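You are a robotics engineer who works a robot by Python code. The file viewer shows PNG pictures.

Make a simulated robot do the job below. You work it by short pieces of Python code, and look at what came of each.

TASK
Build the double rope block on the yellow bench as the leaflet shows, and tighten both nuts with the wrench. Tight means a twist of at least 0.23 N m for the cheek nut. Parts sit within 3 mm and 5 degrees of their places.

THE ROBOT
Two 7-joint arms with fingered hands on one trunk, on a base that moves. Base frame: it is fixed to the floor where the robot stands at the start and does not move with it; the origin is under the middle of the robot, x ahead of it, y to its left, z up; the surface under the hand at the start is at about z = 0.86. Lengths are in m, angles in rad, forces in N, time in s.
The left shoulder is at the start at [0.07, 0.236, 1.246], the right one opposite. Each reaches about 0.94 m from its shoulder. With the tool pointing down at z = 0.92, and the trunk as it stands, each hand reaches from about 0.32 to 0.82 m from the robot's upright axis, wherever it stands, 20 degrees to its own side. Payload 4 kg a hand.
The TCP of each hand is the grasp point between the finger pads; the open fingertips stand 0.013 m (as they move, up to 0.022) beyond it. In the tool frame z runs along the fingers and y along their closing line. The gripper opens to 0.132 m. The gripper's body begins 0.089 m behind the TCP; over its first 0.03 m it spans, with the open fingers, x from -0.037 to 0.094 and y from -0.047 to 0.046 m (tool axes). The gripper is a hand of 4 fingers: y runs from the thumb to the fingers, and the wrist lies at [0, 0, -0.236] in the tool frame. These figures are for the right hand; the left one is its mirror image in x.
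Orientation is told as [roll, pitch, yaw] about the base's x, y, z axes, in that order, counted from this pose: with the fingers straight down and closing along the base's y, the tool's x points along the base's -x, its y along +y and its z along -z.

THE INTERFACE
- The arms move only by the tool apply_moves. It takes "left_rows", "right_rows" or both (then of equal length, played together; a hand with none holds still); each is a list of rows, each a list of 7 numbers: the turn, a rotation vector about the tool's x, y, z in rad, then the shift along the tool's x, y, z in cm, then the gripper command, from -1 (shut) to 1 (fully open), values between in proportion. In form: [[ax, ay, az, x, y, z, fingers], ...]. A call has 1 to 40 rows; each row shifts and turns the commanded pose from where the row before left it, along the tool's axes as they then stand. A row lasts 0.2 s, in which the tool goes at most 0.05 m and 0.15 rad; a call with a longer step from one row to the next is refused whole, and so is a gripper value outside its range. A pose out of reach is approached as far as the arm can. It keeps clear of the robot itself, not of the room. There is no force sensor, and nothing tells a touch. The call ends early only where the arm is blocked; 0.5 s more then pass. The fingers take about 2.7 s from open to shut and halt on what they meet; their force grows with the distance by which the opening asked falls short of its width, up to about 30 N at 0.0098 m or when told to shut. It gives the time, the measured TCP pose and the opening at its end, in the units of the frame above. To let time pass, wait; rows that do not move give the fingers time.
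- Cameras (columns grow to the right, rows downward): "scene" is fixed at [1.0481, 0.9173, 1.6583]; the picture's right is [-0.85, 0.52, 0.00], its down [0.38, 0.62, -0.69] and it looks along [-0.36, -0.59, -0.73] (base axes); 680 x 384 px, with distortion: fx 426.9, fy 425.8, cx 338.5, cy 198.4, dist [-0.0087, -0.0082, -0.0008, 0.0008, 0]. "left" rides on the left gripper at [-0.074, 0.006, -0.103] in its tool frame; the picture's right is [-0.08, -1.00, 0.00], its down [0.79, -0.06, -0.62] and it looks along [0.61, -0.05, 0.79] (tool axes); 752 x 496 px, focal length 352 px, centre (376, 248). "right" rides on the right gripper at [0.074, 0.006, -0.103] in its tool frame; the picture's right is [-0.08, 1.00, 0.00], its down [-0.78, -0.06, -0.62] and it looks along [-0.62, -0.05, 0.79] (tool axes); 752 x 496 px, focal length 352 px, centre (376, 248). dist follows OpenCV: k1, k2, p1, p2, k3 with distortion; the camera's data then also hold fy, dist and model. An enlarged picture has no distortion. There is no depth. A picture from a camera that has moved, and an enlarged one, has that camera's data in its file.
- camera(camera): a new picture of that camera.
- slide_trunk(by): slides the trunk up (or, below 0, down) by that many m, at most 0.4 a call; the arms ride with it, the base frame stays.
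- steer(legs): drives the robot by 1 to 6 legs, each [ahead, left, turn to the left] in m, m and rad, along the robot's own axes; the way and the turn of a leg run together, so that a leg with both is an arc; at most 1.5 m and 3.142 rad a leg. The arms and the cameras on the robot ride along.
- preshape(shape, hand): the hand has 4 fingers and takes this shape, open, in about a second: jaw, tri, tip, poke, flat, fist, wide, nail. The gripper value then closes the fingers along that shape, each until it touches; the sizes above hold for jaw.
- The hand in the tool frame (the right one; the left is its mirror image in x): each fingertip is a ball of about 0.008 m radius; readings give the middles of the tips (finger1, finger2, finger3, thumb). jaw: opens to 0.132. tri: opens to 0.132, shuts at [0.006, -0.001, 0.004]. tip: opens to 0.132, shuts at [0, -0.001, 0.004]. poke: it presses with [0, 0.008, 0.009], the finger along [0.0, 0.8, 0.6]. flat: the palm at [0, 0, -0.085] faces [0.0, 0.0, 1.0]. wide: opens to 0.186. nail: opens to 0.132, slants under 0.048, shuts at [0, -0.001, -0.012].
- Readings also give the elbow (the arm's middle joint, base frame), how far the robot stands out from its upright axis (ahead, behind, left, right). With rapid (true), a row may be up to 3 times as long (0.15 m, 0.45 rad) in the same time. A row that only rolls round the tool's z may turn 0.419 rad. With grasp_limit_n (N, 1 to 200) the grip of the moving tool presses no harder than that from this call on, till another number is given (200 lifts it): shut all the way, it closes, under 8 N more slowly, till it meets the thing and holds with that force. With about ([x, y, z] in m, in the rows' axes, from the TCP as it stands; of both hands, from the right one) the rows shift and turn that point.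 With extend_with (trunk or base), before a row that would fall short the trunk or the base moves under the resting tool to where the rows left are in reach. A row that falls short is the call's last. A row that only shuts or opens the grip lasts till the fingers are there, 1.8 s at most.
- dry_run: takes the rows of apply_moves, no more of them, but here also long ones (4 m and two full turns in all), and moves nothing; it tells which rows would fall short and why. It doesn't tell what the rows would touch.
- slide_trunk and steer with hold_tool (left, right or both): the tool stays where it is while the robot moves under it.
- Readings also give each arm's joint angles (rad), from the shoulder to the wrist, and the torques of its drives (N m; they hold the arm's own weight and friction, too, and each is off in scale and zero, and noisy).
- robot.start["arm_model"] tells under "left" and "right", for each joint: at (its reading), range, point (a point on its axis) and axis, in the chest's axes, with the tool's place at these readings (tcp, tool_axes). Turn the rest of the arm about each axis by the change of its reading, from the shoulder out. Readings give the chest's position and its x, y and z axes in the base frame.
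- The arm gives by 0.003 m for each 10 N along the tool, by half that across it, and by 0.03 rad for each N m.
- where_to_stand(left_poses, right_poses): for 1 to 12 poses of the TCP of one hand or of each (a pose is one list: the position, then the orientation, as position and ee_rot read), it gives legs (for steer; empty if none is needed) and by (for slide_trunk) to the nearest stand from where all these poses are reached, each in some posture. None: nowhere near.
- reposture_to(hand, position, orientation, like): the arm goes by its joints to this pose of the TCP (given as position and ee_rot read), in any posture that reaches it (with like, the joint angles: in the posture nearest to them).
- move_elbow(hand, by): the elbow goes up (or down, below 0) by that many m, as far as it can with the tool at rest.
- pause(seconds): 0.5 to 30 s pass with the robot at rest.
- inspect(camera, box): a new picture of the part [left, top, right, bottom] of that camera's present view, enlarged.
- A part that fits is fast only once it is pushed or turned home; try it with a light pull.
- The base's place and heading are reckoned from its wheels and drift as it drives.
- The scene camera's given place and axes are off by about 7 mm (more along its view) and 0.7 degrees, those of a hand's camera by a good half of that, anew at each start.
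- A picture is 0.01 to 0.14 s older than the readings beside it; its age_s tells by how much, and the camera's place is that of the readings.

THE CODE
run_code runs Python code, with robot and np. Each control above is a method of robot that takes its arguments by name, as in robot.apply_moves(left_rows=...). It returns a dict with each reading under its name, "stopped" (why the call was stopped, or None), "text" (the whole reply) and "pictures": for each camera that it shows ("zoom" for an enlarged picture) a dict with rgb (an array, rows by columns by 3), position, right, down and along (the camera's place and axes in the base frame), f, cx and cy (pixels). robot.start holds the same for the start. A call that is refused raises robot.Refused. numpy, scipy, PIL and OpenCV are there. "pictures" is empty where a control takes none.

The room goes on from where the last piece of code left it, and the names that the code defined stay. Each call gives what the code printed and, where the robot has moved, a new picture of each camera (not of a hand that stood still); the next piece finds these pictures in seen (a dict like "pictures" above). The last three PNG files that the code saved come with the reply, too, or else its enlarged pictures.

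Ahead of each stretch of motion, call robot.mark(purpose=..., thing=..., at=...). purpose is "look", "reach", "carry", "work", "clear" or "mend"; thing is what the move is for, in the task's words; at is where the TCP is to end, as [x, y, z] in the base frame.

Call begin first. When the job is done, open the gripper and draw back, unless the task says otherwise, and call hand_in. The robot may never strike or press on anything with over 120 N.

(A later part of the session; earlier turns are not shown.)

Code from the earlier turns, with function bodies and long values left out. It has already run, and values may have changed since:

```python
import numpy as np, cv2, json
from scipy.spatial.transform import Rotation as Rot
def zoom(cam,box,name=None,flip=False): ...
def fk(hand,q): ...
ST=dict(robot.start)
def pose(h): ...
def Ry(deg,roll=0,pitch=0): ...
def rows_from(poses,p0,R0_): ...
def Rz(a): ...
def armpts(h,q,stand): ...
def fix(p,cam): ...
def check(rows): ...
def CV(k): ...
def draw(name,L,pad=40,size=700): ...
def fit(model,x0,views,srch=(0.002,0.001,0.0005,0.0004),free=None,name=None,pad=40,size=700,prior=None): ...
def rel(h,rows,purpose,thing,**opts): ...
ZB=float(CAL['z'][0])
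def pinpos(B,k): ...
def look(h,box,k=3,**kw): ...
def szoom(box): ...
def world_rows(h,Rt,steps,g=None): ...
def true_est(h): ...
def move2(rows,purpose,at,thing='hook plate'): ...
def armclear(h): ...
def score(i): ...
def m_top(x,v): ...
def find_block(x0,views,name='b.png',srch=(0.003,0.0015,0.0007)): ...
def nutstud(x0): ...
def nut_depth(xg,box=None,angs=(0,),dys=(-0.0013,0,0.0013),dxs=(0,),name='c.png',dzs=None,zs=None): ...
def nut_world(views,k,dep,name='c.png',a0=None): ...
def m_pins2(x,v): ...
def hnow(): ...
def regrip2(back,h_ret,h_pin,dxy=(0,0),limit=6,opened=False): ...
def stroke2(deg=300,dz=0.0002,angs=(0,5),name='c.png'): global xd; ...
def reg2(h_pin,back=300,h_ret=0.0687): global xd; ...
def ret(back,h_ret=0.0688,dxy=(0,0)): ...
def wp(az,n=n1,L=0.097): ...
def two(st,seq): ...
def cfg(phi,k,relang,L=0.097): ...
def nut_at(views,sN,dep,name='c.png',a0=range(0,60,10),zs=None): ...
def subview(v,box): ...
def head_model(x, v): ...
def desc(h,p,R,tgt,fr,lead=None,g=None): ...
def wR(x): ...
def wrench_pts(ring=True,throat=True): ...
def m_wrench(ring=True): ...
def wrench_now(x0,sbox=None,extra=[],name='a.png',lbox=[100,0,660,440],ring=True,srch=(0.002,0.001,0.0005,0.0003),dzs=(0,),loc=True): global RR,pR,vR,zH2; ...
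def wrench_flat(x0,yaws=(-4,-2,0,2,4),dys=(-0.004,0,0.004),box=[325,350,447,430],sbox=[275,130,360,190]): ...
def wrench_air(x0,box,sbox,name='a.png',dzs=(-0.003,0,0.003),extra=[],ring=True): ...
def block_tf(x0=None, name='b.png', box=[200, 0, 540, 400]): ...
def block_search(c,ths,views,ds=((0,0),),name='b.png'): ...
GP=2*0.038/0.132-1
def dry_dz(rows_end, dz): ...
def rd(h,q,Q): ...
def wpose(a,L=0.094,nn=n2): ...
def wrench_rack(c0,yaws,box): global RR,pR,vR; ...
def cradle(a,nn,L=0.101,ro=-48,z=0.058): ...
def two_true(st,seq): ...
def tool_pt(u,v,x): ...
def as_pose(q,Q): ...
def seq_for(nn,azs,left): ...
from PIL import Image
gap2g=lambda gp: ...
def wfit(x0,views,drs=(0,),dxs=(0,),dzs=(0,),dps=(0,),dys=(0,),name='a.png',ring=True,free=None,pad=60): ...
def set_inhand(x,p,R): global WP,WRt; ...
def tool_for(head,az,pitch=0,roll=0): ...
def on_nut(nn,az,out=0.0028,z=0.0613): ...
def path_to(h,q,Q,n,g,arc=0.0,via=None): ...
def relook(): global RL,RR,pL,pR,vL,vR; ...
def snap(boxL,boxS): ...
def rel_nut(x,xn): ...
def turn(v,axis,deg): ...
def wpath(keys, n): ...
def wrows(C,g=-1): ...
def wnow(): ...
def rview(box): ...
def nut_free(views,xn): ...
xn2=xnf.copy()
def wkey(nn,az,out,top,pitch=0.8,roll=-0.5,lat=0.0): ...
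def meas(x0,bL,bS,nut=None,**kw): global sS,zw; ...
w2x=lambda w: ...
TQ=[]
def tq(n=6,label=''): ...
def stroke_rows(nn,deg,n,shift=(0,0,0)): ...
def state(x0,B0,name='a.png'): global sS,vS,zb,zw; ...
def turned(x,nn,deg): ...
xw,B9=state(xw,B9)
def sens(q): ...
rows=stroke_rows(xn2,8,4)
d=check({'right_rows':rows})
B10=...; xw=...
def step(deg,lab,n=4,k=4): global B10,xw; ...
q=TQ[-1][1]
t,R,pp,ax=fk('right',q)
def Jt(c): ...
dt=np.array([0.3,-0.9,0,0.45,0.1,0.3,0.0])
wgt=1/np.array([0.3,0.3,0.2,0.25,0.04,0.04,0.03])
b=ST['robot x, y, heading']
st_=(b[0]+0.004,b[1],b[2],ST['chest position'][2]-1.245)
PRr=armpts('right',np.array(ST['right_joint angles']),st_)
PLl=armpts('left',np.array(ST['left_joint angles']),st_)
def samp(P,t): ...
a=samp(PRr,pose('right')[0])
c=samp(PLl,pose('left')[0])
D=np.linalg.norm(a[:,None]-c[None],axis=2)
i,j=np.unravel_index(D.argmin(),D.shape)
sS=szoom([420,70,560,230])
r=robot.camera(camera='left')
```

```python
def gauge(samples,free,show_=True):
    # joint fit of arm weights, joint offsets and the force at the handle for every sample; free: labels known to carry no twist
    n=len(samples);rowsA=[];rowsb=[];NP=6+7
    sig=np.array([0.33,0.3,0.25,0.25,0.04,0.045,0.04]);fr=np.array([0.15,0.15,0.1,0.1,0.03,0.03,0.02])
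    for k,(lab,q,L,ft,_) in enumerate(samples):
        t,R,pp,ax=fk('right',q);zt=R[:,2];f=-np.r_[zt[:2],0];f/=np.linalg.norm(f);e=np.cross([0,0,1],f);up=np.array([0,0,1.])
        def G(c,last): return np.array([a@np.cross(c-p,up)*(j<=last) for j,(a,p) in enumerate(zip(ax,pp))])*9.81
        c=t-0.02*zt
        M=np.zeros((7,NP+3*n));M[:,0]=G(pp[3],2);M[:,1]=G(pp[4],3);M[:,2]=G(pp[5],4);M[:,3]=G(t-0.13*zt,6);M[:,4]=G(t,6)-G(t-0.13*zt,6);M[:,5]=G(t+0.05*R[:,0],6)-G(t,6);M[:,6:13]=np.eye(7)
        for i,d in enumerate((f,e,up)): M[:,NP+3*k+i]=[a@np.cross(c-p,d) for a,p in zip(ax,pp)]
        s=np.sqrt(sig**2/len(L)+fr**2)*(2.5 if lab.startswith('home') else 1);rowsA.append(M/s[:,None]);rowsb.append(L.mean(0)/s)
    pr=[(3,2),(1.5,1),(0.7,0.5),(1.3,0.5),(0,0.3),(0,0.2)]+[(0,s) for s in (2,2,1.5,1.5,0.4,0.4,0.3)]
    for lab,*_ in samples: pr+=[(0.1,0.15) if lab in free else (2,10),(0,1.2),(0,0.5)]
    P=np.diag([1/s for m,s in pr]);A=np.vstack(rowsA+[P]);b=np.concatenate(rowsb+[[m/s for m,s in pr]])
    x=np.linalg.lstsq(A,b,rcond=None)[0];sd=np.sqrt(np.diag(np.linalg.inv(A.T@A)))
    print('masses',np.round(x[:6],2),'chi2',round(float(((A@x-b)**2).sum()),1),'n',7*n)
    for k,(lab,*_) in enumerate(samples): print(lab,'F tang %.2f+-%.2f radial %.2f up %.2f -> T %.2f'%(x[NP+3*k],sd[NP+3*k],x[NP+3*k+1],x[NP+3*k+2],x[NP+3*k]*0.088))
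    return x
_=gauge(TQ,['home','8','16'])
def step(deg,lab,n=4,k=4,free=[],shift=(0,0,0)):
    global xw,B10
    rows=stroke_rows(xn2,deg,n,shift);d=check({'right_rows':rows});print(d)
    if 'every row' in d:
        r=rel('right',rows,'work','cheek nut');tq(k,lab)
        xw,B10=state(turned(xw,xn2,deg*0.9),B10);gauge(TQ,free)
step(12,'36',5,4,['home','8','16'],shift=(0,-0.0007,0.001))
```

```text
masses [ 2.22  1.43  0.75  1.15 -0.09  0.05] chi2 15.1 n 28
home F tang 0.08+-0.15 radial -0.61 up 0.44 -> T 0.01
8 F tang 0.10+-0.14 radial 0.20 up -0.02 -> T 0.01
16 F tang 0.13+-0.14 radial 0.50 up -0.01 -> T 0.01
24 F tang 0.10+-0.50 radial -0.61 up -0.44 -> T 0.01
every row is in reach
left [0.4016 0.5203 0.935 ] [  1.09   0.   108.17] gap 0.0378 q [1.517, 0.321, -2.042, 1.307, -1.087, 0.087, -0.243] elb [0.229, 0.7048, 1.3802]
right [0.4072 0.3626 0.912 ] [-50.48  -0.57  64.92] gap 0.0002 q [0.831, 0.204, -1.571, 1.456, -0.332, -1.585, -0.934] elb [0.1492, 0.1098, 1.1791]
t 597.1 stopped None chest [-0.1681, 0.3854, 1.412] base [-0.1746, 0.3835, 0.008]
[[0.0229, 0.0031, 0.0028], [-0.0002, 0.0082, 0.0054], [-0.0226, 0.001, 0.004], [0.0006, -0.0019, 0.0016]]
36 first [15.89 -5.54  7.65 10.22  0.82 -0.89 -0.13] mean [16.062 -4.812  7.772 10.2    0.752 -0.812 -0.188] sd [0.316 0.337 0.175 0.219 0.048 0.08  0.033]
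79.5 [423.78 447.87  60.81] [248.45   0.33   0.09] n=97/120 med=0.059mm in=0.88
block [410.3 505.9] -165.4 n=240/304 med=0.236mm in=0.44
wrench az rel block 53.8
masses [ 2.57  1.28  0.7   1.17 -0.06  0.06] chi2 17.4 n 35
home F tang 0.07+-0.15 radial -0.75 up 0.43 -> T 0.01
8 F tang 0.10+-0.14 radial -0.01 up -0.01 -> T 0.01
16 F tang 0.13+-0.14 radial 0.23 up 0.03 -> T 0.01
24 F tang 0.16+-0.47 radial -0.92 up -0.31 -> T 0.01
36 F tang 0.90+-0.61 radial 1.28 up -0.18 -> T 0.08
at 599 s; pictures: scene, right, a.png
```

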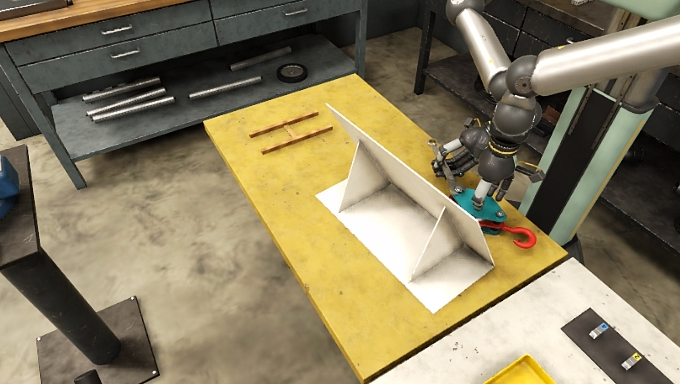

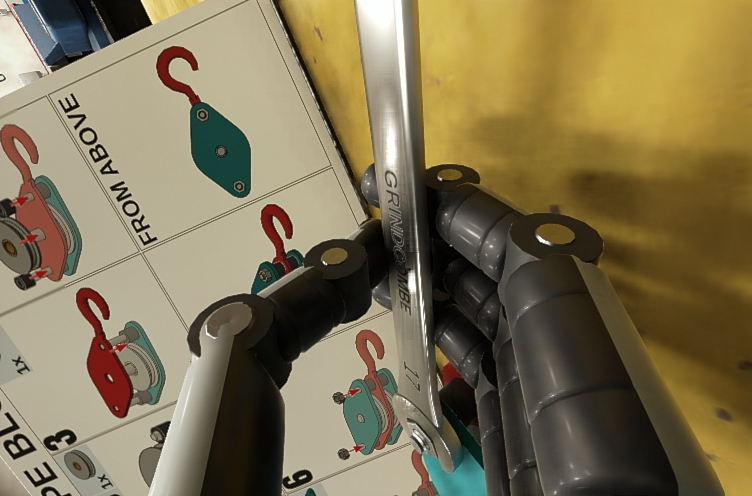

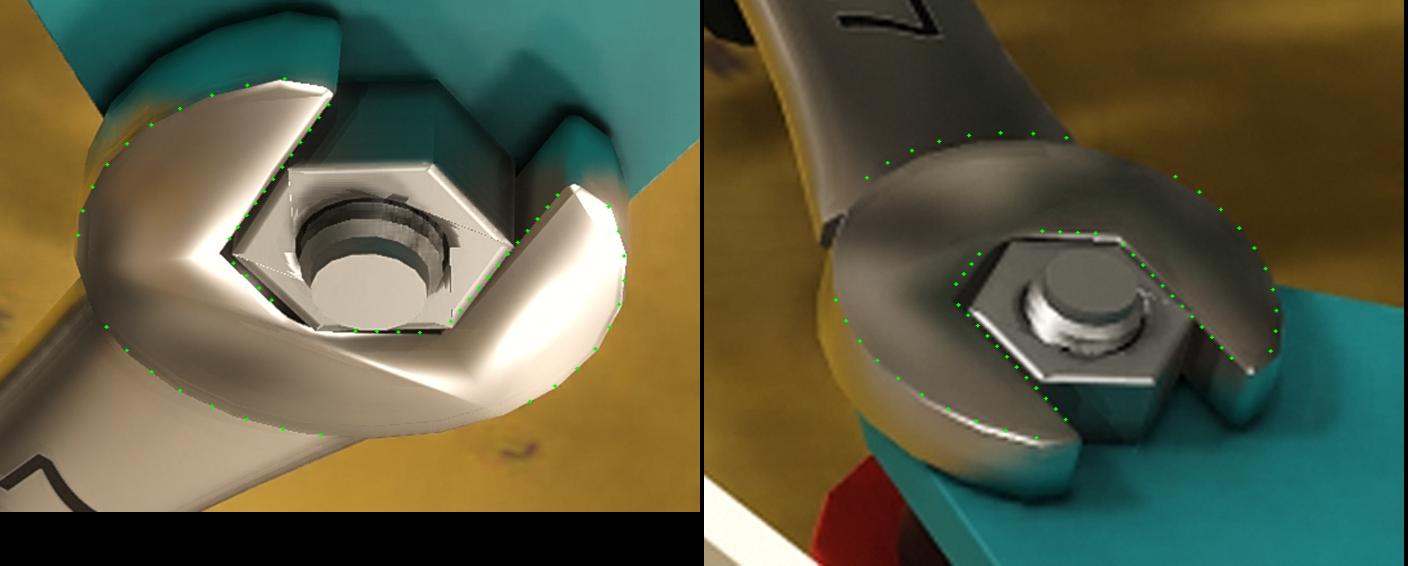

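```python
sS=szoom([430,110,530,215]);Image.fromarray(sS['rgb']).save('/tmp/s.png')
r=robot.camera(camera='left');Image.fromarray(r['pictures']['left']['rgb']).save('/tmp/l.png')
def handpts(h,p,R,gap):
    m=1 if h=='right' else -1;P=[];g=gap/2+0.008
    for x in (-0.023,0,0.023):
        ch=np.array([[x,g,0.005],[x,g+0.013,-0.009],[x,0.040+0.5*g,-0.040],[x,0.032,-0.09]])
        P+=[(c,0.012) for i in range(3) for c in np.linspace(ch[i],ch[i+1],4)]
    ch=np.array([[0,-g,0.004],[0,-g-0.013,-0.011],[0,-0.040-0.5*g,-0.042],[0,-0.032,-0.09]])
    P+=[(c,0.013) for i in range(3) for c in np.linspace(ch[i],ch[i+1],4)]
    P+=[(np.array([0,0,z]),r_) for z,r_ in ((-0.115,0.046),(-0.135,0.044),(-0.17,0.036),(-0.21,0.04),(-0.24,0.048),(-0.31,0.05))]
    P+=[(np.array([-0.054*m,y,z]),0.010) for y in (-0.012,0.012) for z in (-0.10,-0.115,-0.13)]
    P+=[(np.array([0.09*m,0.006,-0.115]),0.02)]
    return np.array([p+R@c for c,_ in P]),np.array([r_ for _,r_ in P])
def hclear(pr,Rr,pl,Rl,gl=0.038):
    a,ra=handpts('right',pr,Rr,0.0);b,rb=handpts('left',pl,Rl,gl);D=np.linalg.norm(a[:,None]-b[None],axis=2)-ra[:,None]-rb[None];i,j=np.unravel_index(D.argmin(),D.shape)
    return round(float(D.min())*1000),int(i),int(j)
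pt,Rt=true_est('right');ptl,Rtl=true_est('left');c=np.r_[xn2[:2],0]
for yawl,dl in [(107.6,(0,0)),(107.6,(0.0015,-0.004)),(90,(0,0)),(75,(0,0)),(120,(0,0)),(135,(0,0))]:
    print(yawl,dl,[hclear(c+Rz(-np.radians(d))@(pt-c),Rz(-np.radians(d))@Rt,np.r_[ptl[:2]+dl,ZB+0.0665],Ry(yawl)) for d in (0,10,20,30)])
a,_=handpts('right',pt,Rt,0);b,_=handpts('left',ptl,Rtl,0.038)
draw('a.png',[(sS,np.vstack([a,b]))],10,900)
```

```text
107.6 (0, 0) [(13, 58, 31), (2, 57, 31), (-10, 57, 31), (-21, 57, 31)]
107.6 (0.0015, -0.004) [(10, 57, 31), (-2, 57, 31), (-13, 57, 31), (-17, 57, 31)]
90 (0, 0) [(24, 58, 31), (11, 58, 31), (-2, 58, 31), (-12, 58, 31)]
75 (0, 0) [(24, 56, 57), (19, 56, 57), (4, 59, 33), (-11, 59, 33)]
120 (0, 0) [(8, 57, 31), (-1, 57, 31), (-8, 57, 31), (-12, 58, 19)]
135 (0, 0) [(11, 57, 31), (4, 57, 19), (-7, 57, 19), (-15, 57, 19)]
at 599 s; pictures: s.png, l.png, a.png
```

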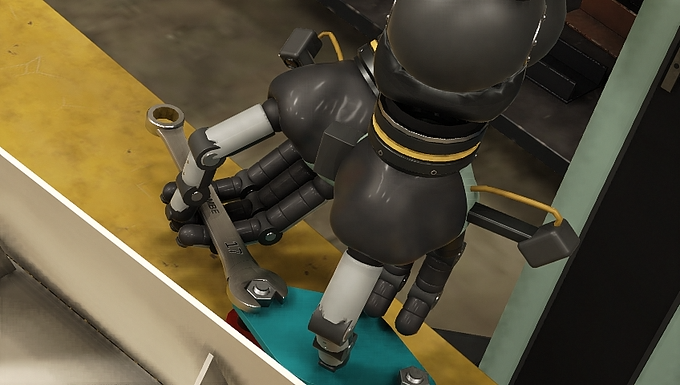

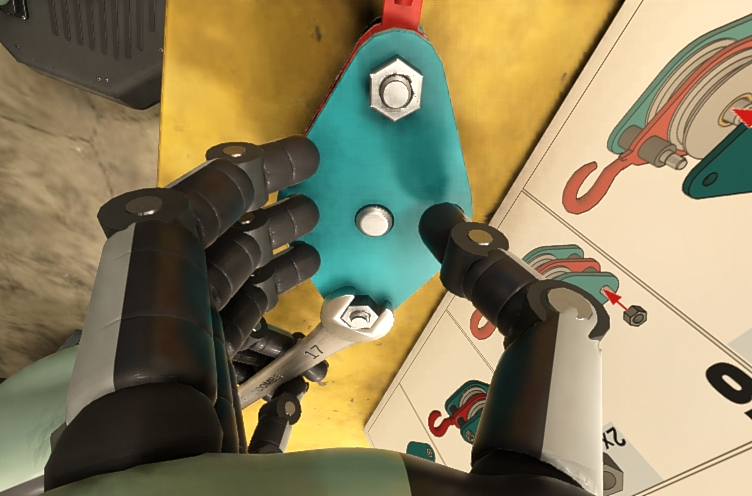

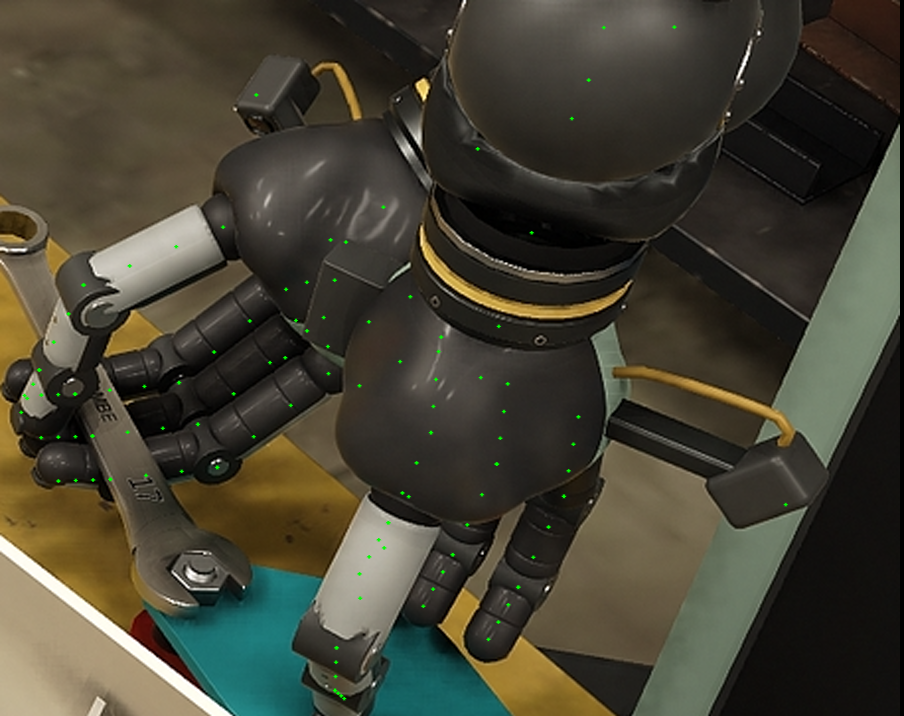

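```python
def on_cheek(B,P):
    # margin (m) of a point from the cheek's edge, and distance from axle / nuts
    th=B[2]*10;a=np.array([np.sin(th),-np.cos(th)]);l=np.array([-a[1],a[0]]);d=P[:2]-B[:2];u,v=abs(d@a),abs(d@l)
    ts=np.linspace(0,1,21);m=max((0.0428+(0.0167-0.0428)*t)-np.hypot(u-0.05608*t,v) for t in ts)
    return m,np.hypot(u,v),np.hypot(u-0.05608,v),np.hypot(d@a+0.05608,v)
def left_tips(p,R,gap):
    g=gap/2+0.008;return [p+R@np.array(t) for t in ([-0.023,g,0.005],[0,g,0.005],[0.023,g,0.005],[0,-g,0.004])]
th=B10[2]*10;ax=np.array([np.sin(th),-np.cos(th)]);lt=np.array([ax[1],-ax[0]])  # lt: +x side
res=[]
for yawl in range(-30,200,15):
  for al in (0,0.008,0.016,0.024,0.032):
    for la in (-0.008,0,0.008,0.016):
      for gap in (0.012,0.025,0.038):
        p_=np.r_[B10[:2]+al*ax+la*lt,ZB+0.0665];R_=Ry(yawl);M=np.array([on_cheek(B10,t) for t in left_tips(p_,R_,gap)])
        if M[:,0].min()<0.003 or M[:,1].min()<0.0145 or M[:,2].min()<0.019 or M[:,3].min()<0.032: continue
        cl=[hclear(c+Rz(-np.radians(d))@(pt-c),Rz(-np.radians(d))@Rt,p_,R_,gap)[0] for d in (15,30)]
        res.append((min(cl),cl,yawl,al,la,gap,round(M[:,0].min()*1000)))
res.sort(key=lambda a:-a[0])
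for a in res[:25]: print(a)
```

```text
(17, [26, 17], 60, 0.016, 0.016, 0.025, 5)
(14, [18, 14], -15, 0, 0.008, 0.025, 4)
(13, [20, 13], 45, 0, 0.016, 0.025, 7)
(13, [20, 13], 45, 0, 0.016, 0.038, 6)
(13, [25, 13], 60, 0.008, 0.016, 0.025, 9)
(12, [22, 12], 45, 0.008, 0.016, 0.038, 3)
(12, [27, 12], 135, 0.024, 0.016, 0.012, 3)
(11, [19, 11], 60, 0.016, 0.008, 0.012, 11)
(9, [21, 9], 0, 0.008, 0, 0.038, 4)
(9, [14, 9], 45, 0, 0.008, 0.025, 14)
(9, [14, 9], 45, 0, 0.008, 0.038, 13)
(8, [14, 8], 0, 0.008, -0.008, 0.025, 5)
(8, [13, 8], 0, 0.008, -0.008, 0.038, 3)
(8, [17, 8], 30, 0.008, 0.008, 0.025, 5)
(8, [17, 8], 30, 0.008, 0.008, 0.038, 4)
(8, [20, 8], 45, 0.016, 0.008, 0.012, 6)
(8, [20, 8], 45, 0.016, 0.008, 0.025, 6)
(7, [11, 7], -15, 0, 0, 0.025, 12)
(7, [21, 7], 0, 0, 0.008, 0.025, 5)
(7, [14, 7], 15, 0, 0.008, 0.012, 9)
(7, [14, 7], 15, 0, 0.008, 0.025, 6)
(7, [11, 7], 30, 0.008, 0, 0.038, 4)
(7, [17, 7], 45, 0.008, 0.008, 0.012, 10)
(7, [17, 7], 45, 0.008, 0.008, 0.025, 10)
(7, [17, 7], 45, 0.008, 0.008, 0.038, 10)
at 599 s; pictures: none, as the robot has not moved
```

```python
def vis(o,tg,P,r):
    d=tg-o;t=np.clip((P-o)@d/(d@d),0,1);D=np.linalg.norm(P-o-t[:,None]*d,axis=1)-r;D[t<0.02]=1;return round(float(D.min())*1000)
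nt=np.r_[xn2[:2],ZB+0.061];res=[]
for yawl in range(45,140,8):
  for al in (0.004,0.008,0.012,0.016,0.02):
    for la in (0.004,0.008,0.012,0.016):
      for gap in (0.02,0.028,0.038):
        p_=np.r_[B10[:2]+al*ax+la*lt,ZB+0.0665];R_=Ry(yawl);M=np.array([on_cheek(B10,t) for t in left_tips(p_,R_,gap)])
        if M[:,0].min()<0.005 or M[:,1].min()<0.0155 or M[:,2].min()<0.020 or M[:,3].min()<0.032: continue
        cl=[hclear(c+Rz(-np.radians(d))@(pt-c),Rz(-np.radians(d))@Rt,p_,R_,gap)[0] for d in (10,20,30)]
        P,r_=handpts('left',p_,R_,gap)
        res.append((cl[1],cl,yawl,al,la,gap,'edge',round(M[:,0].min()*1000),'axle',round(M[:,1].min()*1000),'vis L,S',vis(p_+R_@np.array([-0.074,0.006,-0.103]),nt,P[:60],r_[:60]*np.r_[np.ones(48),np.ones(12)][:60] if len(r_)>=60 else r_) if False else vis(p_+R_@np.array([-0.074,0.006,-0.103]),nt,P[:48],r_[:48]),vis(np.array([1.048,0.917,1.658]),nt,P,r_)))
res.sort(key=lambda a:-a[0])
for a in res[:30]: print(a)
```

```text
(23, [27, 23, 10], 61, 0.004, 0.016, 0.028, 'edge', 9, 'axle', 16, 'vis L,S', 14, -7)
(23, [28, 23, 12], 61, 0.008, 0.016, 0.028, 'edge', 10, 'axle', 17, 'vis L,S', 13, -4)
(23, [30, 23, 16], 61, 0.016, 0.016, 0.02, 'edge', 5, 'axle', 17, 'vis L,S', 10, 5)
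(22, [29, 22, 14], 61, 0.012, 0.016, 0.028, 'edge', 8, 'axle', 19, 'vis L,S', 13, 0)
(20, [24, 20, 7], 61, 0.004, 0.012, 0.02, 'edge', 14, 'axle', 16, 'vis L,S', 8, -6)
(20, [24, 20, 7], 61, 0.004, 0.012, 0.028, 'edge', 13, 'axle', 20, 'vis L,S', 11, -8)
(20, [24, 20, 9], 61, 0.008, 0.012, 0.02, 'edge', 12, 'axle', 17, 'vis L,S', 8, -2)
(20, [24, 20, 8], 61, 0.008, 0.012, 0.028, 'edge', 14, 'axle', 21, 'vis L,S', 11, -4)
(19, [25, 19, 15], 53, 0.004, 0.016, 0.028, 'edge', 8, 'axle', 17, 'vis L,S', 8, -12)
(19, [25, 19, 15], 53, 0.004, 0.016, 0.038, 'edge', 6, 'axle', 22, 'vis L,S', 11, -11)
(19, [26, 19, 15], 53, 0.008, 0.016, 0.028, 'edge', 6, 'axle', 19, 'vis L,S', 7, -8)
(19, [26, 19, 15], 53, 0.008, 0.016, 0.038, 'edge', 7, 'axle', 24, 'vis L,S', 10, -10)
(19, [25, 19, 11], 61, 0.012, 0.012, 0.02, 'edge', 11, 'axle', 19, 'vis L,S', 8, 1)
(19, [28, 19, 5], 69, 0.008, 0.012, 0.02, 'edge', 16, 'axle', 16, 'vis L,S', 14, 2)
(17, [25, 17, 12], 45, 0.004, 0.016, 0.038, 'edge', 5, 'axle', 23, 'vis L,S', 5, -10)
(17, [24, 17, 11], 53, 0.012, 0.012, 0.02, 'edge', 7, 'axle', 21, 'vis L,S', 3, -2)
(17, [24, 17, 11], 53, 0.012, 0.012, 0.028, 'edge', 8, 'axle', 25, 'vis L,S', 4, -3)
(17, [26, 17, 11], 53, 0.016, 0.012, 0.02, 'edge', 5, 'axle', 23, 'vis L,S', 3, 2)
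(17, [21, 17, 4], 61, 0.004, 0.008, 0.02, 'edge', 18, 'axle', 17, 'vis L,S', 6, -5)
(17, [21, 17, 3], 61, 0.004, 0.008, 0.028, 'edge', 16, 'axle', 21, 'vis L,S', 8, -7)
(17, [28, 17, 3], 69, 0.004, 0.012, 0.028, 'edge', 12, 'axle', 18, 'vis L,S', 17, -2)
(16, [26, 16, 8], 45, 0.016, 0.008, 0.02, 'edge', 6, 'axle', 17, 'vis L,S', -6, 3)
(16, [22, 16, 12], 53, 0.004, 0.012, 0.02, 'edge', 11, 'axle', 18, 'vis L,S', 3, -8)
(16, [22, 16, 12], 53, 0.004, 0.012, 0.028, 'edge', 12, 'axle', 21, 'vis L,S', 5, -10)
(16, [22, 16, 12], 53, 0.004, 0.012, 0.038, 'edge', 9, 'axle', 25, 'vis L,S', 9, -11)
(16, [23, 16, 12], 53, 0.008, 0.012, 0.02, 'edge', 9, 'axle', 19, 'vis L,S', 3, -5)
(16, [23, 16, 12], 53, 0.008, 0.012, 0.028, 'edge', 10, 'axle', 23, 'vis L,S', 5, -7)
(16, [21, 16, 5], 61, 0.008, 0.008, 0.02, 'edge', 16, 'axle', 21, 'vis L,S', 6, -1)
(15, [24, 15, 9], 45, 0.008, 0.012, 0.02, 'edge', 6, 'axle', 21, 'vis L,S', -3, -4)
(15, [24, 15, 9], 45, 0.008, 0.012, 0.028, 'edge', 6, 'axle', 24, 'vis L,S', -1, -6)
at 599 s; pictures: none, as the robot has not moved
```

```python
G28=gap2g(0.028)
ptl,Rtl=true_est('left');pl,Rl=pose('left')
qL=np.r_[B10[:2]+0.012*ax+0.0145*lt,ZB+0.0715];print(ptl-[0,0,ZB],qL-[0,0,ZB])
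lr=path_to('left',qL,Ry(61),9,G28,arc=0.005)
for k,w in enumerate(lr): w[6]=GP+(G28-GP)*min(1,(k+1)/3)
d=check({'left_rows':lr});print(d)
if 'every row' in d:
    r=rel('left',lr,'reach','block');print(true_est('left')[0]-[0,0,ZB],armclear('left'))
    vL,pL,RL=look('left',[60,0,752,440]);print(np.round((pL-true_est('left')[0])*1000,2))
    tq(4,'36b')
```

```text
[0.4056 0.5156 0.0735] [0.4213 0.5212 0.0715]
every row is in reach
left [0.4173 0.5265 0.9312] [ 0.23  0.11 61.54] gap 0.0269 q [1.585, 0.265, -2.206, 1.272, -0.965, 0.187, -1.014] elb [0.2327, 0.6894, 1.3998]
right [0.4073 0.3624 0.9118] [-50.53  -0.63  64.92] gap 0.0002 q [0.833, 0.202, -1.574, 1.454, -0.332, -1.583, -0.932] elb [0.154, 0.113, 1.1789]
t 601.2 stopped None chest [-0.1696, 0.3847, 1.4126] base [-0.1746, 0.3835, 0.008]
[[-0.0234, 0.0224, 0.0054], [-0.0007, 0.0223, 0.0057], [0.0231, 0.0222, 0.0043], [0.0004, -0.0225, 0.0031]]
[0.4214 0.5218 0.0697] [0.255, 0.204, 0.177]
located n=21 med=0.29mm d= [-1.91 -0.33 -0.74 -0.94  0.69 -0.21] sd [0.33 0.23 0.33 0.8  1.35 0.84]
tcp [0.4203 0.5222 0.9329] [ 0.24  0.03 60.81]
[-1.08  0.38  1.67]
36b first [15.85 -5.69  7.89  9.91  0.82 -0.57 -0.18] mean [16.265 -5.498  7.81  10.035  0.837 -0.668 -0.158] sd [0.12  0.212 0.274 0.314 0.015 0.036 0.008]
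at 603 s; pictures: scene, left, 2631_zoom.png, 2632_zoom.png, 2633_zoom.png
```

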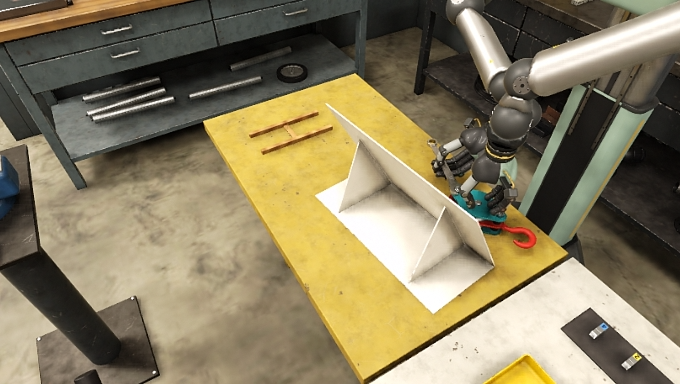

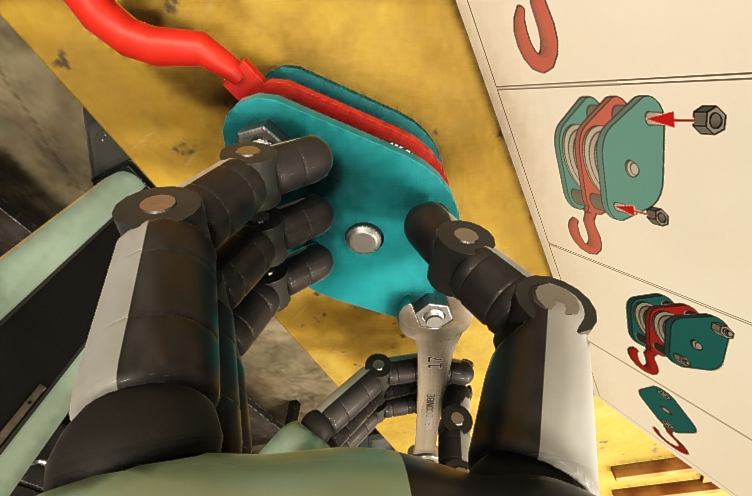

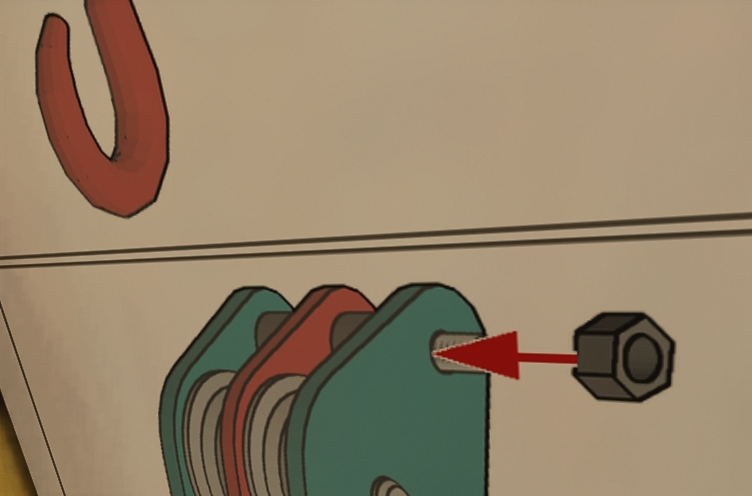

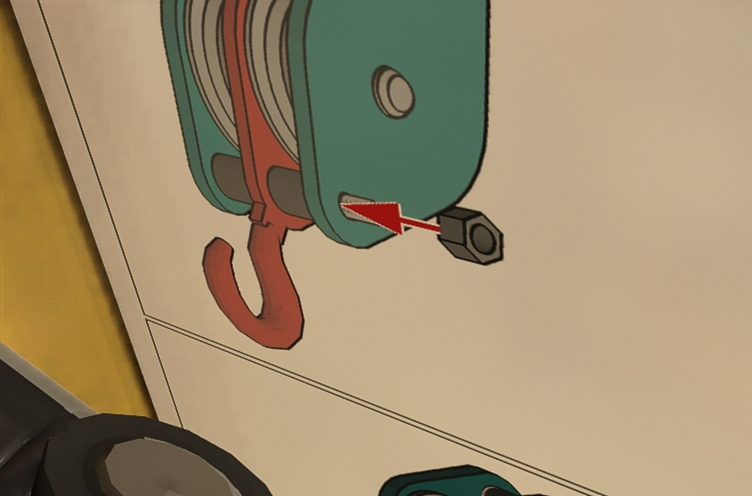

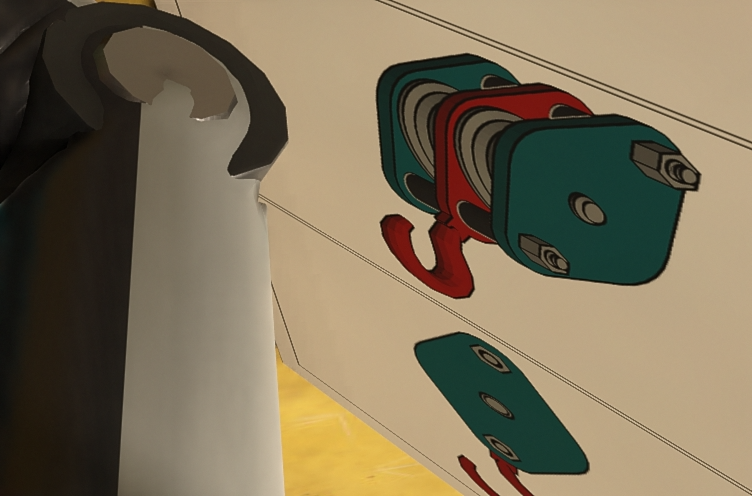

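```python
def grab():
    return dict(zw=fix(zoom('left',[380,275,490,365]),'left'),zb=fix(zoom('left',[205,70,505,345]),'left'),vS=szoom([440,170,520,235]),pl=pose('left'))
def place(z,v0,p0,p1):
    # camera of a left zoom: the located view v0 (taken at reading p0) moved by the change of the readings
    dR=p1[1]@p0[1].T;z=dict(z)
    z['position']=v0['position']+(p1[0]-p0[0])+(dR-np.eye(3))@(v0['position']-p0[0])
    for a in ('right','down','along'): z[a]=dR@v0[a]
    return z
def evalg(g,x0,B0,a0):
    zw,zb=[place(g[k],vL,pL0,g['pl']) for k in ('zw','zb')]
    best=[]
    for dth in (0,-3,-6):
        for dxy in ((0,0),(-0.003,0)):
            x,i=fit(m_top,B0+[dxy[0],dxy[1],np.radians(dth)/10,0],[zb],free=[0,1,2],srch=(0.003,0.0015,0.0007));best.append((score(i),x))
    B=find_block(max(best,key=lambda a:a[0])[1],[zb],name='b.png',srch=(0.0015,0.0007))
    Bs=find_block(B,[g['vS']],name=None,srch=(0.002,0.001,0.0005))
    nn=pinpos(B,1);x0=x0.copy();t=x0[3]*10+np.radians(15);x0[:2]=nn+0.0032*np.array([np.cos(t),np.sin(t)])
    x=wfit(x0,[zw],ring=False,pad=60,free=[0,1,3],dxs=(-0.001,0,0.001))
    xn=nut_at([zw],nn,-0.0038,a0=a0,name='c.png')
    th=np.degrees(B[2]*10);print('block %.1f (scene %.1f)  wrench rel %.1f  nut rel %.1f'%(th,np.degrees(Bs[2]*10),(np.degrees(x[3]*10)-th)%360,(np.degrees(xn[4]*10)-th)%60));return x,B,xn
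pL0=pose('left');g=grab();xw,B10,xn=evalg(g,xw,B10,(50,55,60))
```

```text
block [410. 506.] -165.7 n=108/152 med=0.188mm in=0.53
block [410.3 506.2] -165.5 n=116/152 med=0.167mm in=0.57
40.9 [423.5  448.51  60.81] [248.75   0.33   0.09] n=53/60 med=0.052mm in=0.87
38.1 [423.53 448.74  60.81] [248.77   0.33   0.09] n=53/60 med=0.069mm in=0.85
38.0 [423.51 448.54  60.81] [248.8    0.33   0.09] n=54/60 med=0.057mm in=0.81
nut [423.8 451.8] top over stud top -3.8 ang 55.4 n=78/80 med=0.037mm in=0.85
block -165.7 (scene -165.5)  wrench rel 54.5  nut rel 41.1
at 603 s; pictures: b.png, a.png, c.png
```

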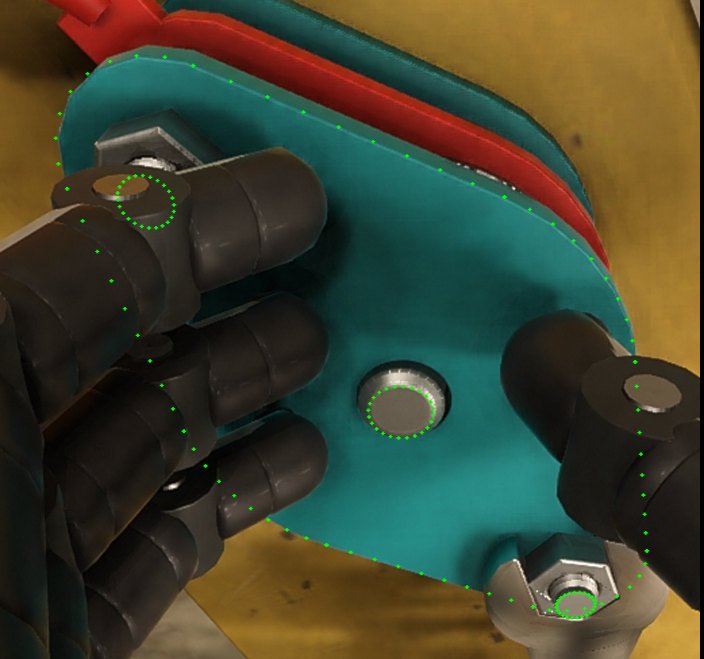

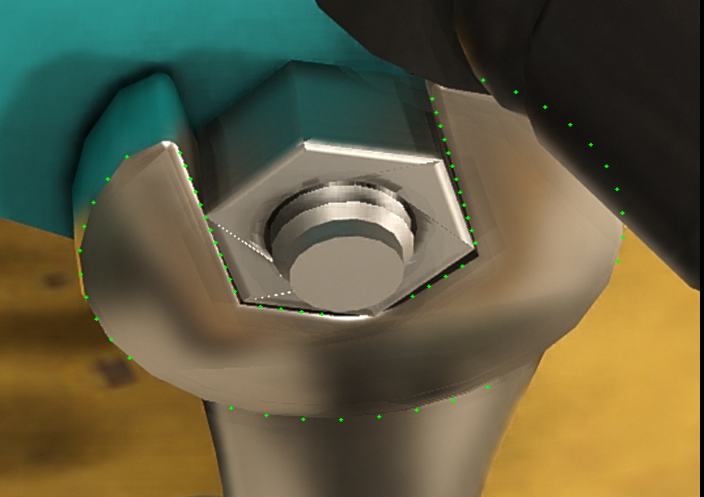

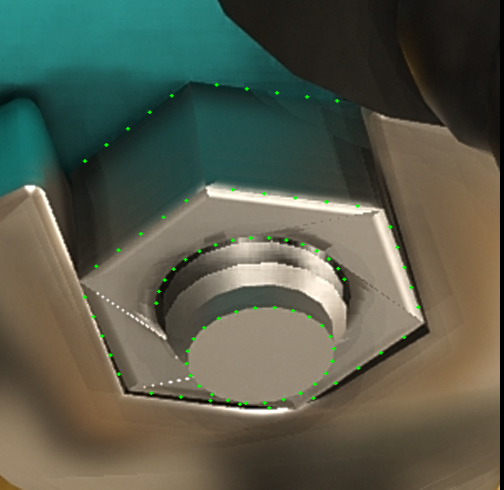

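```python
xn2[:2]=xn[:2]
pl,Rl=pose('left')
sr=stroke_rows(xn2,10,5)
lr=world_rows('left',Rl,[[0,0,-0.015*f] for f in (0.3,0.3,0.25,0.15)],G28)+[[0,0,0,0,0,0,G28]]*5
rr=[[0,0,0,0,0,0,-1.0]]*4+sr
rows={'left_rows':[[float(x) for x in w] for w in lr],'right_rows':rr}
d=check(rows);print(d)
if 'every row' in d:
    pe=pose('right');
    for w in rr: pe=(pe[0]+pe[1]@np.array(w[3:6])/100,pe[1]@Rot.from_rotvec(w[:3]).as_matrix())
    move2(rows,'work',pe[0],'cheek nut');ft0=ST['right_fingertips'];L=tq(2,'46');g=grab();print(L);print(ft0,ST['right_fingertips'],true_est('left')[0]-[0,0,ZB])
    xw,B11,xn=evalg(g,turned(xw,xn2,7),B10,(44,48,52));_=gauge(TQ,['home','8','16'])
```

```text
every row is in reach
left [0.418 0.526 0.927] [ 0.06 -0.06 61.59] gap 0.0288 q [1.569, 0.251, -2.21, 1.243, -0.96, 0.19, -1.021] elb [0.2376, 0.6853, 1.3965]
right [0.3889 0.3667 0.9121] [-50.94  -0.69  54.66] gap 0.0002 q [0.768, 0.112, -1.503, 1.363, -0.288, -1.716, -0.906] elb [0.1381, 0.1443, 1.1626]
t 605.4 stopped None chest [-0.1725, 0.3834, 1.4136] base [-0.1746, 0.3835, 0.008]
46 first [16.37 -7.32  7.39 10.35  0.9  -0.65 -0.18] mean [16.31  -6.81   7.72  10.09   0.8   -0.805 -0.2  ] sd [0.    0.17  0.11  0.02  0.03  0.045 0.01 ]
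[[16.37 -7.32  7.39 10.35  0.9  -0.65 -0.18]
 [16.31 -6.64  7.61 10.11  0.77 -0.85 -0.19]
 [16.31 -6.98  7.83 10.07  0.83 -0.76 -0.21]]
[[0.0227, 0.002, 0.0043], [0.0005, 0.0094, 0.0061], [-0.0226, 0.001, 0.004], [0.0003, -0.0012, -0.0004]] [[0.0227, 0.002, 0.0043], [0.0002, 0.0098, 0.0067], [-0.0226, 0.001, 0.004], [0.0007, -0.0002, 0.0002]] [0.422  0.5213 0.0656]
block [410.2 505. ] -167.0 n=115/152 med=0.203mm in=0.48
block [410.7 504.9] -167.2 n=117/152 med=0.214mm in=0.46
53.8 [422.05 447.62  60.81] [235.62   0.33   0.09] n=60/60 med=0.050mm in=0.98
53.6 [422.05 447.62  60.81] [235.63   0.33   0.09] n=60/60 med=0.052mm in=0.98
53.2 [422.05 447.63  60.81] [235.61   0.33   0.09] n=60/60 med=0.056mm in=0.98
nut [423.1 450.4] top over stud top -3.94 ang 43.2 n=73/80 med=0.027mm in=0.99
block -167.0 (scene -167.2)  wrench rel 42.6  nut rel 30.2
masses [ 3.21  1.09  0.71  1.11 -0.09  0.06] chi2 26.6 n 49
home F tang 0.07+-0.15 radial -0.85 up 0.42 -> T 0.01
8 F tang 0.10+-0.14 radial -0.13 up -0.06 -> T 0.01
16 F tang 0.16+-0.14 radial 0.11 up 0.01 -> T 0.01
24 F tang 0.47+-0.46 radial -0.99 up -0.16 -> T 0.04
36 F tang 1.28+-0.58 radial 1.24 up 0.02 -> T 0.11
36b F tang 0.78+-0.58 radial 0.18 up -0.34 -> T 0.07
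46 F tang -0.30+-0.71 radial -0.11 up 0.06 -> T -0.03
at 607 s; pictures: scene, right, left, b.png, a.png, c.png
```

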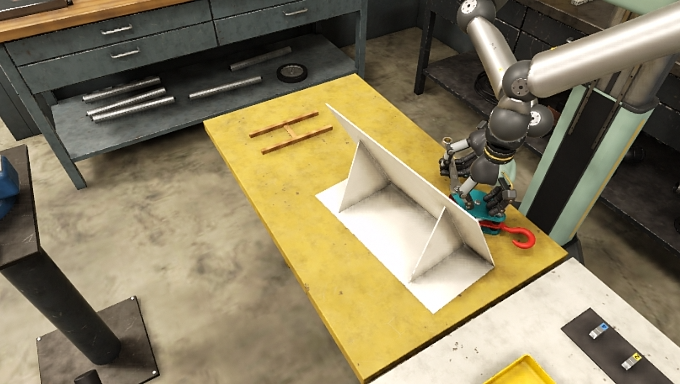

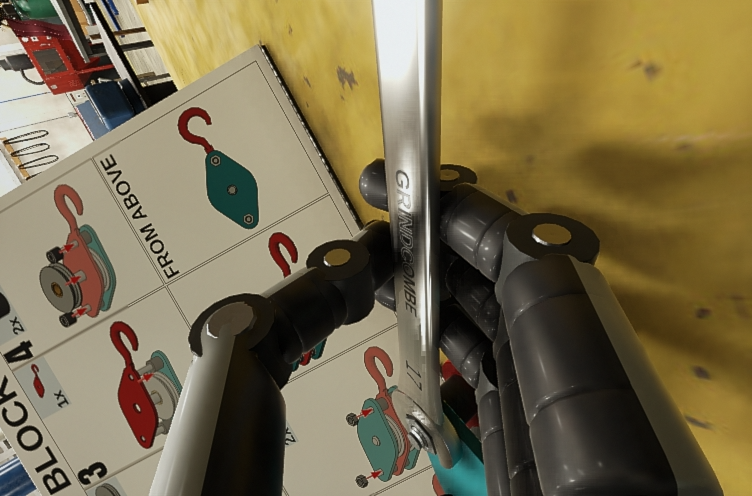

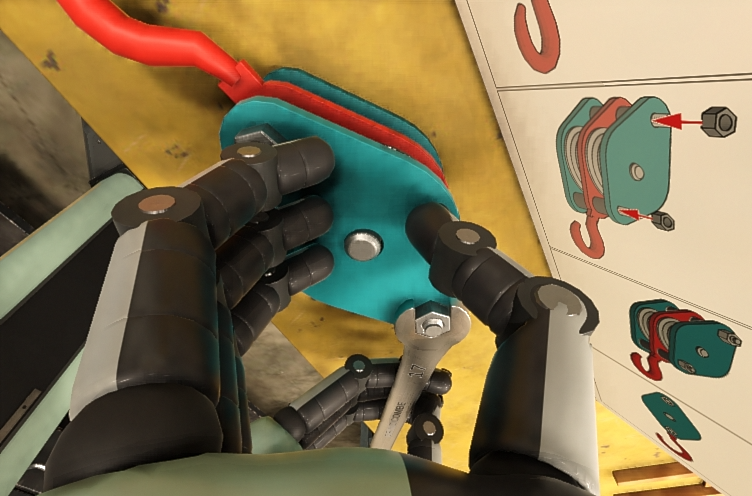

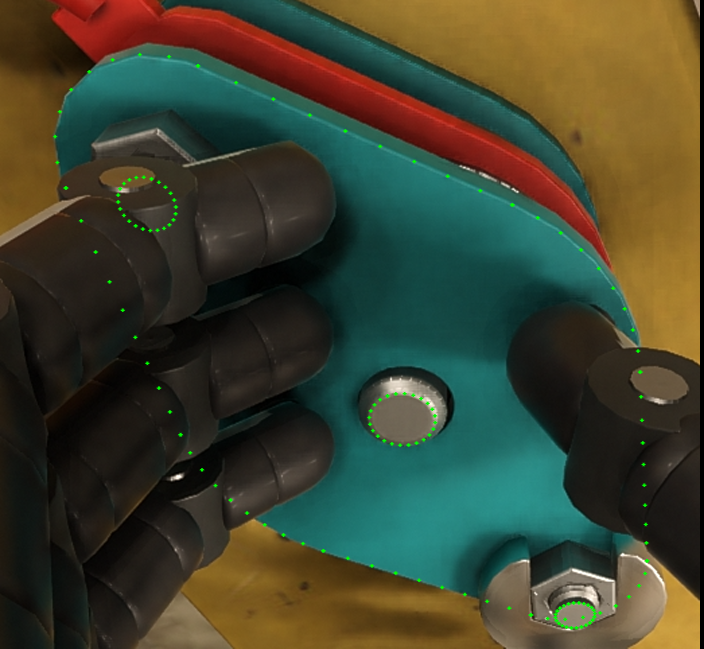

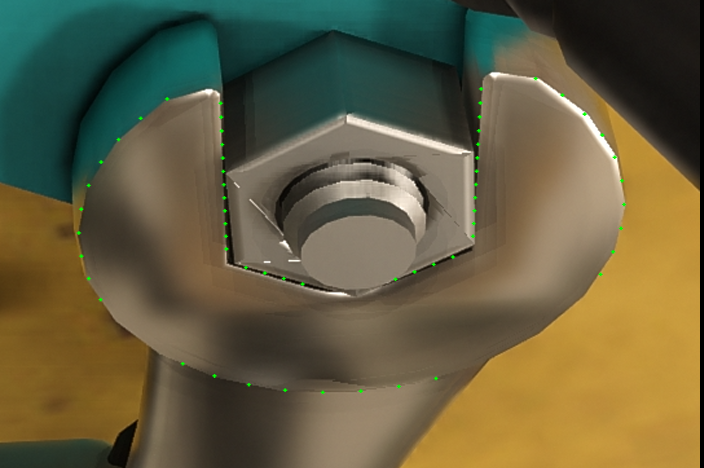

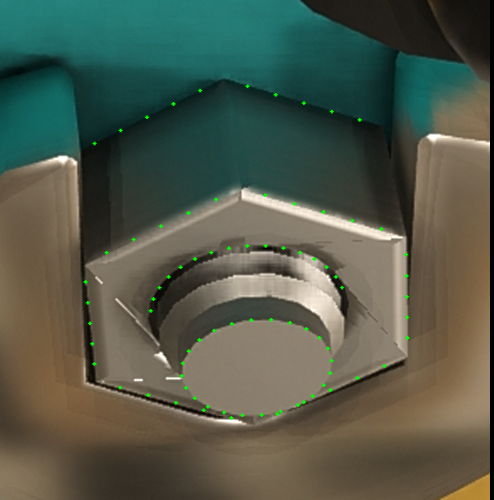

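```python
xn2[:2]=xn[:2];B10=B11.copy()
def stroke_lin(nn,degs,shift=(0,0,0)):
    pt,Rt=true_est('right');p,R=pose('right');c=np.r_[nn[:2],0];poses=[];cs=np.cumsum(degs)
    for a in cs:
        Z=Rz(-np.radians(a));poses.append((*rd('right',c+Z@(pt-c)+np.array(shift)*a/cs[-1],Z@Rt),-1))
    return rows_from(poses,p,R)
pt,Rt=true_est('right');c=np.r_[xn2[:2],0];print([hclear(c+Rz(-np.radians(d))@(pt-c),Rz(-np.radians(d))@Rt,*true_est('left'),0.028) for d in (0,15,20)])
rows=stroke_lin(xn2,[2,3,3,3.5,3.5]);d=check({'right_rows':rows});print(d)
if 'every row' in d:
    t0=ST['t'];r=rel('right',rows,'work','cheek nut');t1=ST['t'];ft0=ST['right_fingertips'];L=tq(2,'61');g=grab();print(t0,t1,L);print(ft0,ST['right_fingertips'],true_est('left')[0]-[0,0,ZB])
    xw,B11,xn=evalg(g,turned(xw,xn2,13),B10,(26,30,34,38));_=gauge(TQ,['home','8','16'])
```

```text
[(29, 56, 57), (21, 56, 57), (13, 59, 33)]
every row is in reach
left [0.4179 0.526  0.9271] [ 0.06 -0.17 61.54] gap 0.029 q [1.571, 0.251, -2.21, 1.244, -0.958, 0.19, -1.023] elb [0.2348, 0.6862, 1.3949]
right [0.368 0.377 0.913] [-50.65  -0.63  39.76] gap 0.0002 q [0.71, -0.03, -1.41, 1.201, -0.209, -1.869, -0.86] elb [0.1266, 0.1906, 1.1541]
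t 612.3 stopped None chest [-0.1725, 0.3839, 1.4136] base [-0.1746, 0.3835, 0.008]
[[0.0229, 0.0019, 0.0027], [0.0003, 0.0094, 0.0072], [-0.0226, 0.001, 0.004], [-0.0002, -0.0016, 0.0004]]
61 first [ 15.78 -10.06   6.13  10.93   0.62  -0.73  -0.11] mean [15.625 -9.52   6.295 11.145  0.62  -0.88  -0.215] sd [0.125 0.16  0.135 0.025 0.02  0.02  0.015]
606.5 612.3 [[ 15.78 -10.06   6.13  10.93   0.62  -0.73  -0.11]
 [ 15.5   -9.68   6.43  11.17   0.64  -0.86  -0.2 ]
 [ 15.75  -9.36   6.16  11.12   0.6   -0.9   -0.23]]
[[0.0229, 0.0019, 0.0027], [0.0003, 0.0094, 0.0072], [-0.0226, 0.001, 0.004], [-0.0002, -0.0016, 0.0004]] [[0.0229, 0.0019, 0.0027], [0.0003, 0.0094, 0.0072], [-0.0226, 0.001, 0.004], [-0.0001, 0.0009, 0.0006]] [0.4221 0.5215 0.0656]
block [409.6 503.9] -167.4 n=113/152 med=0.205mm in=0.48
block [410.  503.7] -167.3 n=119/152 med=0.232mm in=0.47
49.9 [419.38 445.97  60.81] [220.67   0.33   0.09] n=57/60 med=0.048mm in=0.96
49.8 [419.37 445.96  60.81] [220.69   0.33   0.09] n=57/60 med=0.049mm in=0.96
49.2 [419.37 445.96  60.81] [220.67   0.33   0.09] n=57/60 med=0.049mm in=0.95
nut [421.8 449. ] top over stud top -3.96 ang 28.4 n=75/85 med=0.033mm in=1.00
block -167.4 (scene -167.3)  wrench rel 28.1  nut rel 15.8
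masses [ 3.49  1.05  0.72  1.15 -0.07  0.03] chi2 28.6 n 56
home F tang 0.08+-0.15 radial -0.86 up 0.36 -> T 0.01
8 F tang 0.11+-0.14 radial -0.16 up -0.12 -> T 0.01
16 F tang 0.16+-0.14 radial 0.06 up -0.03 -> T 0.01
24 F tang 0.41+-0.44 radial -1.06 up -0.20 -> T 0.04
36 F tang 1.13+-0.54 radial 1.11 up -0.01 -> T 0.10
36b F tang 0.63+-0.54 radial 0.05 up -0.37 -> T 0.06
46 F tang -0.53+-0.66 radial -0.28 up 0.04 -> T -0.05
61 F tang 0.51+-0.81 radial 0.32 up 0.31 -> T 0.04
at 614 s; pictures: scene, right, b.png, a.png, c.png
```

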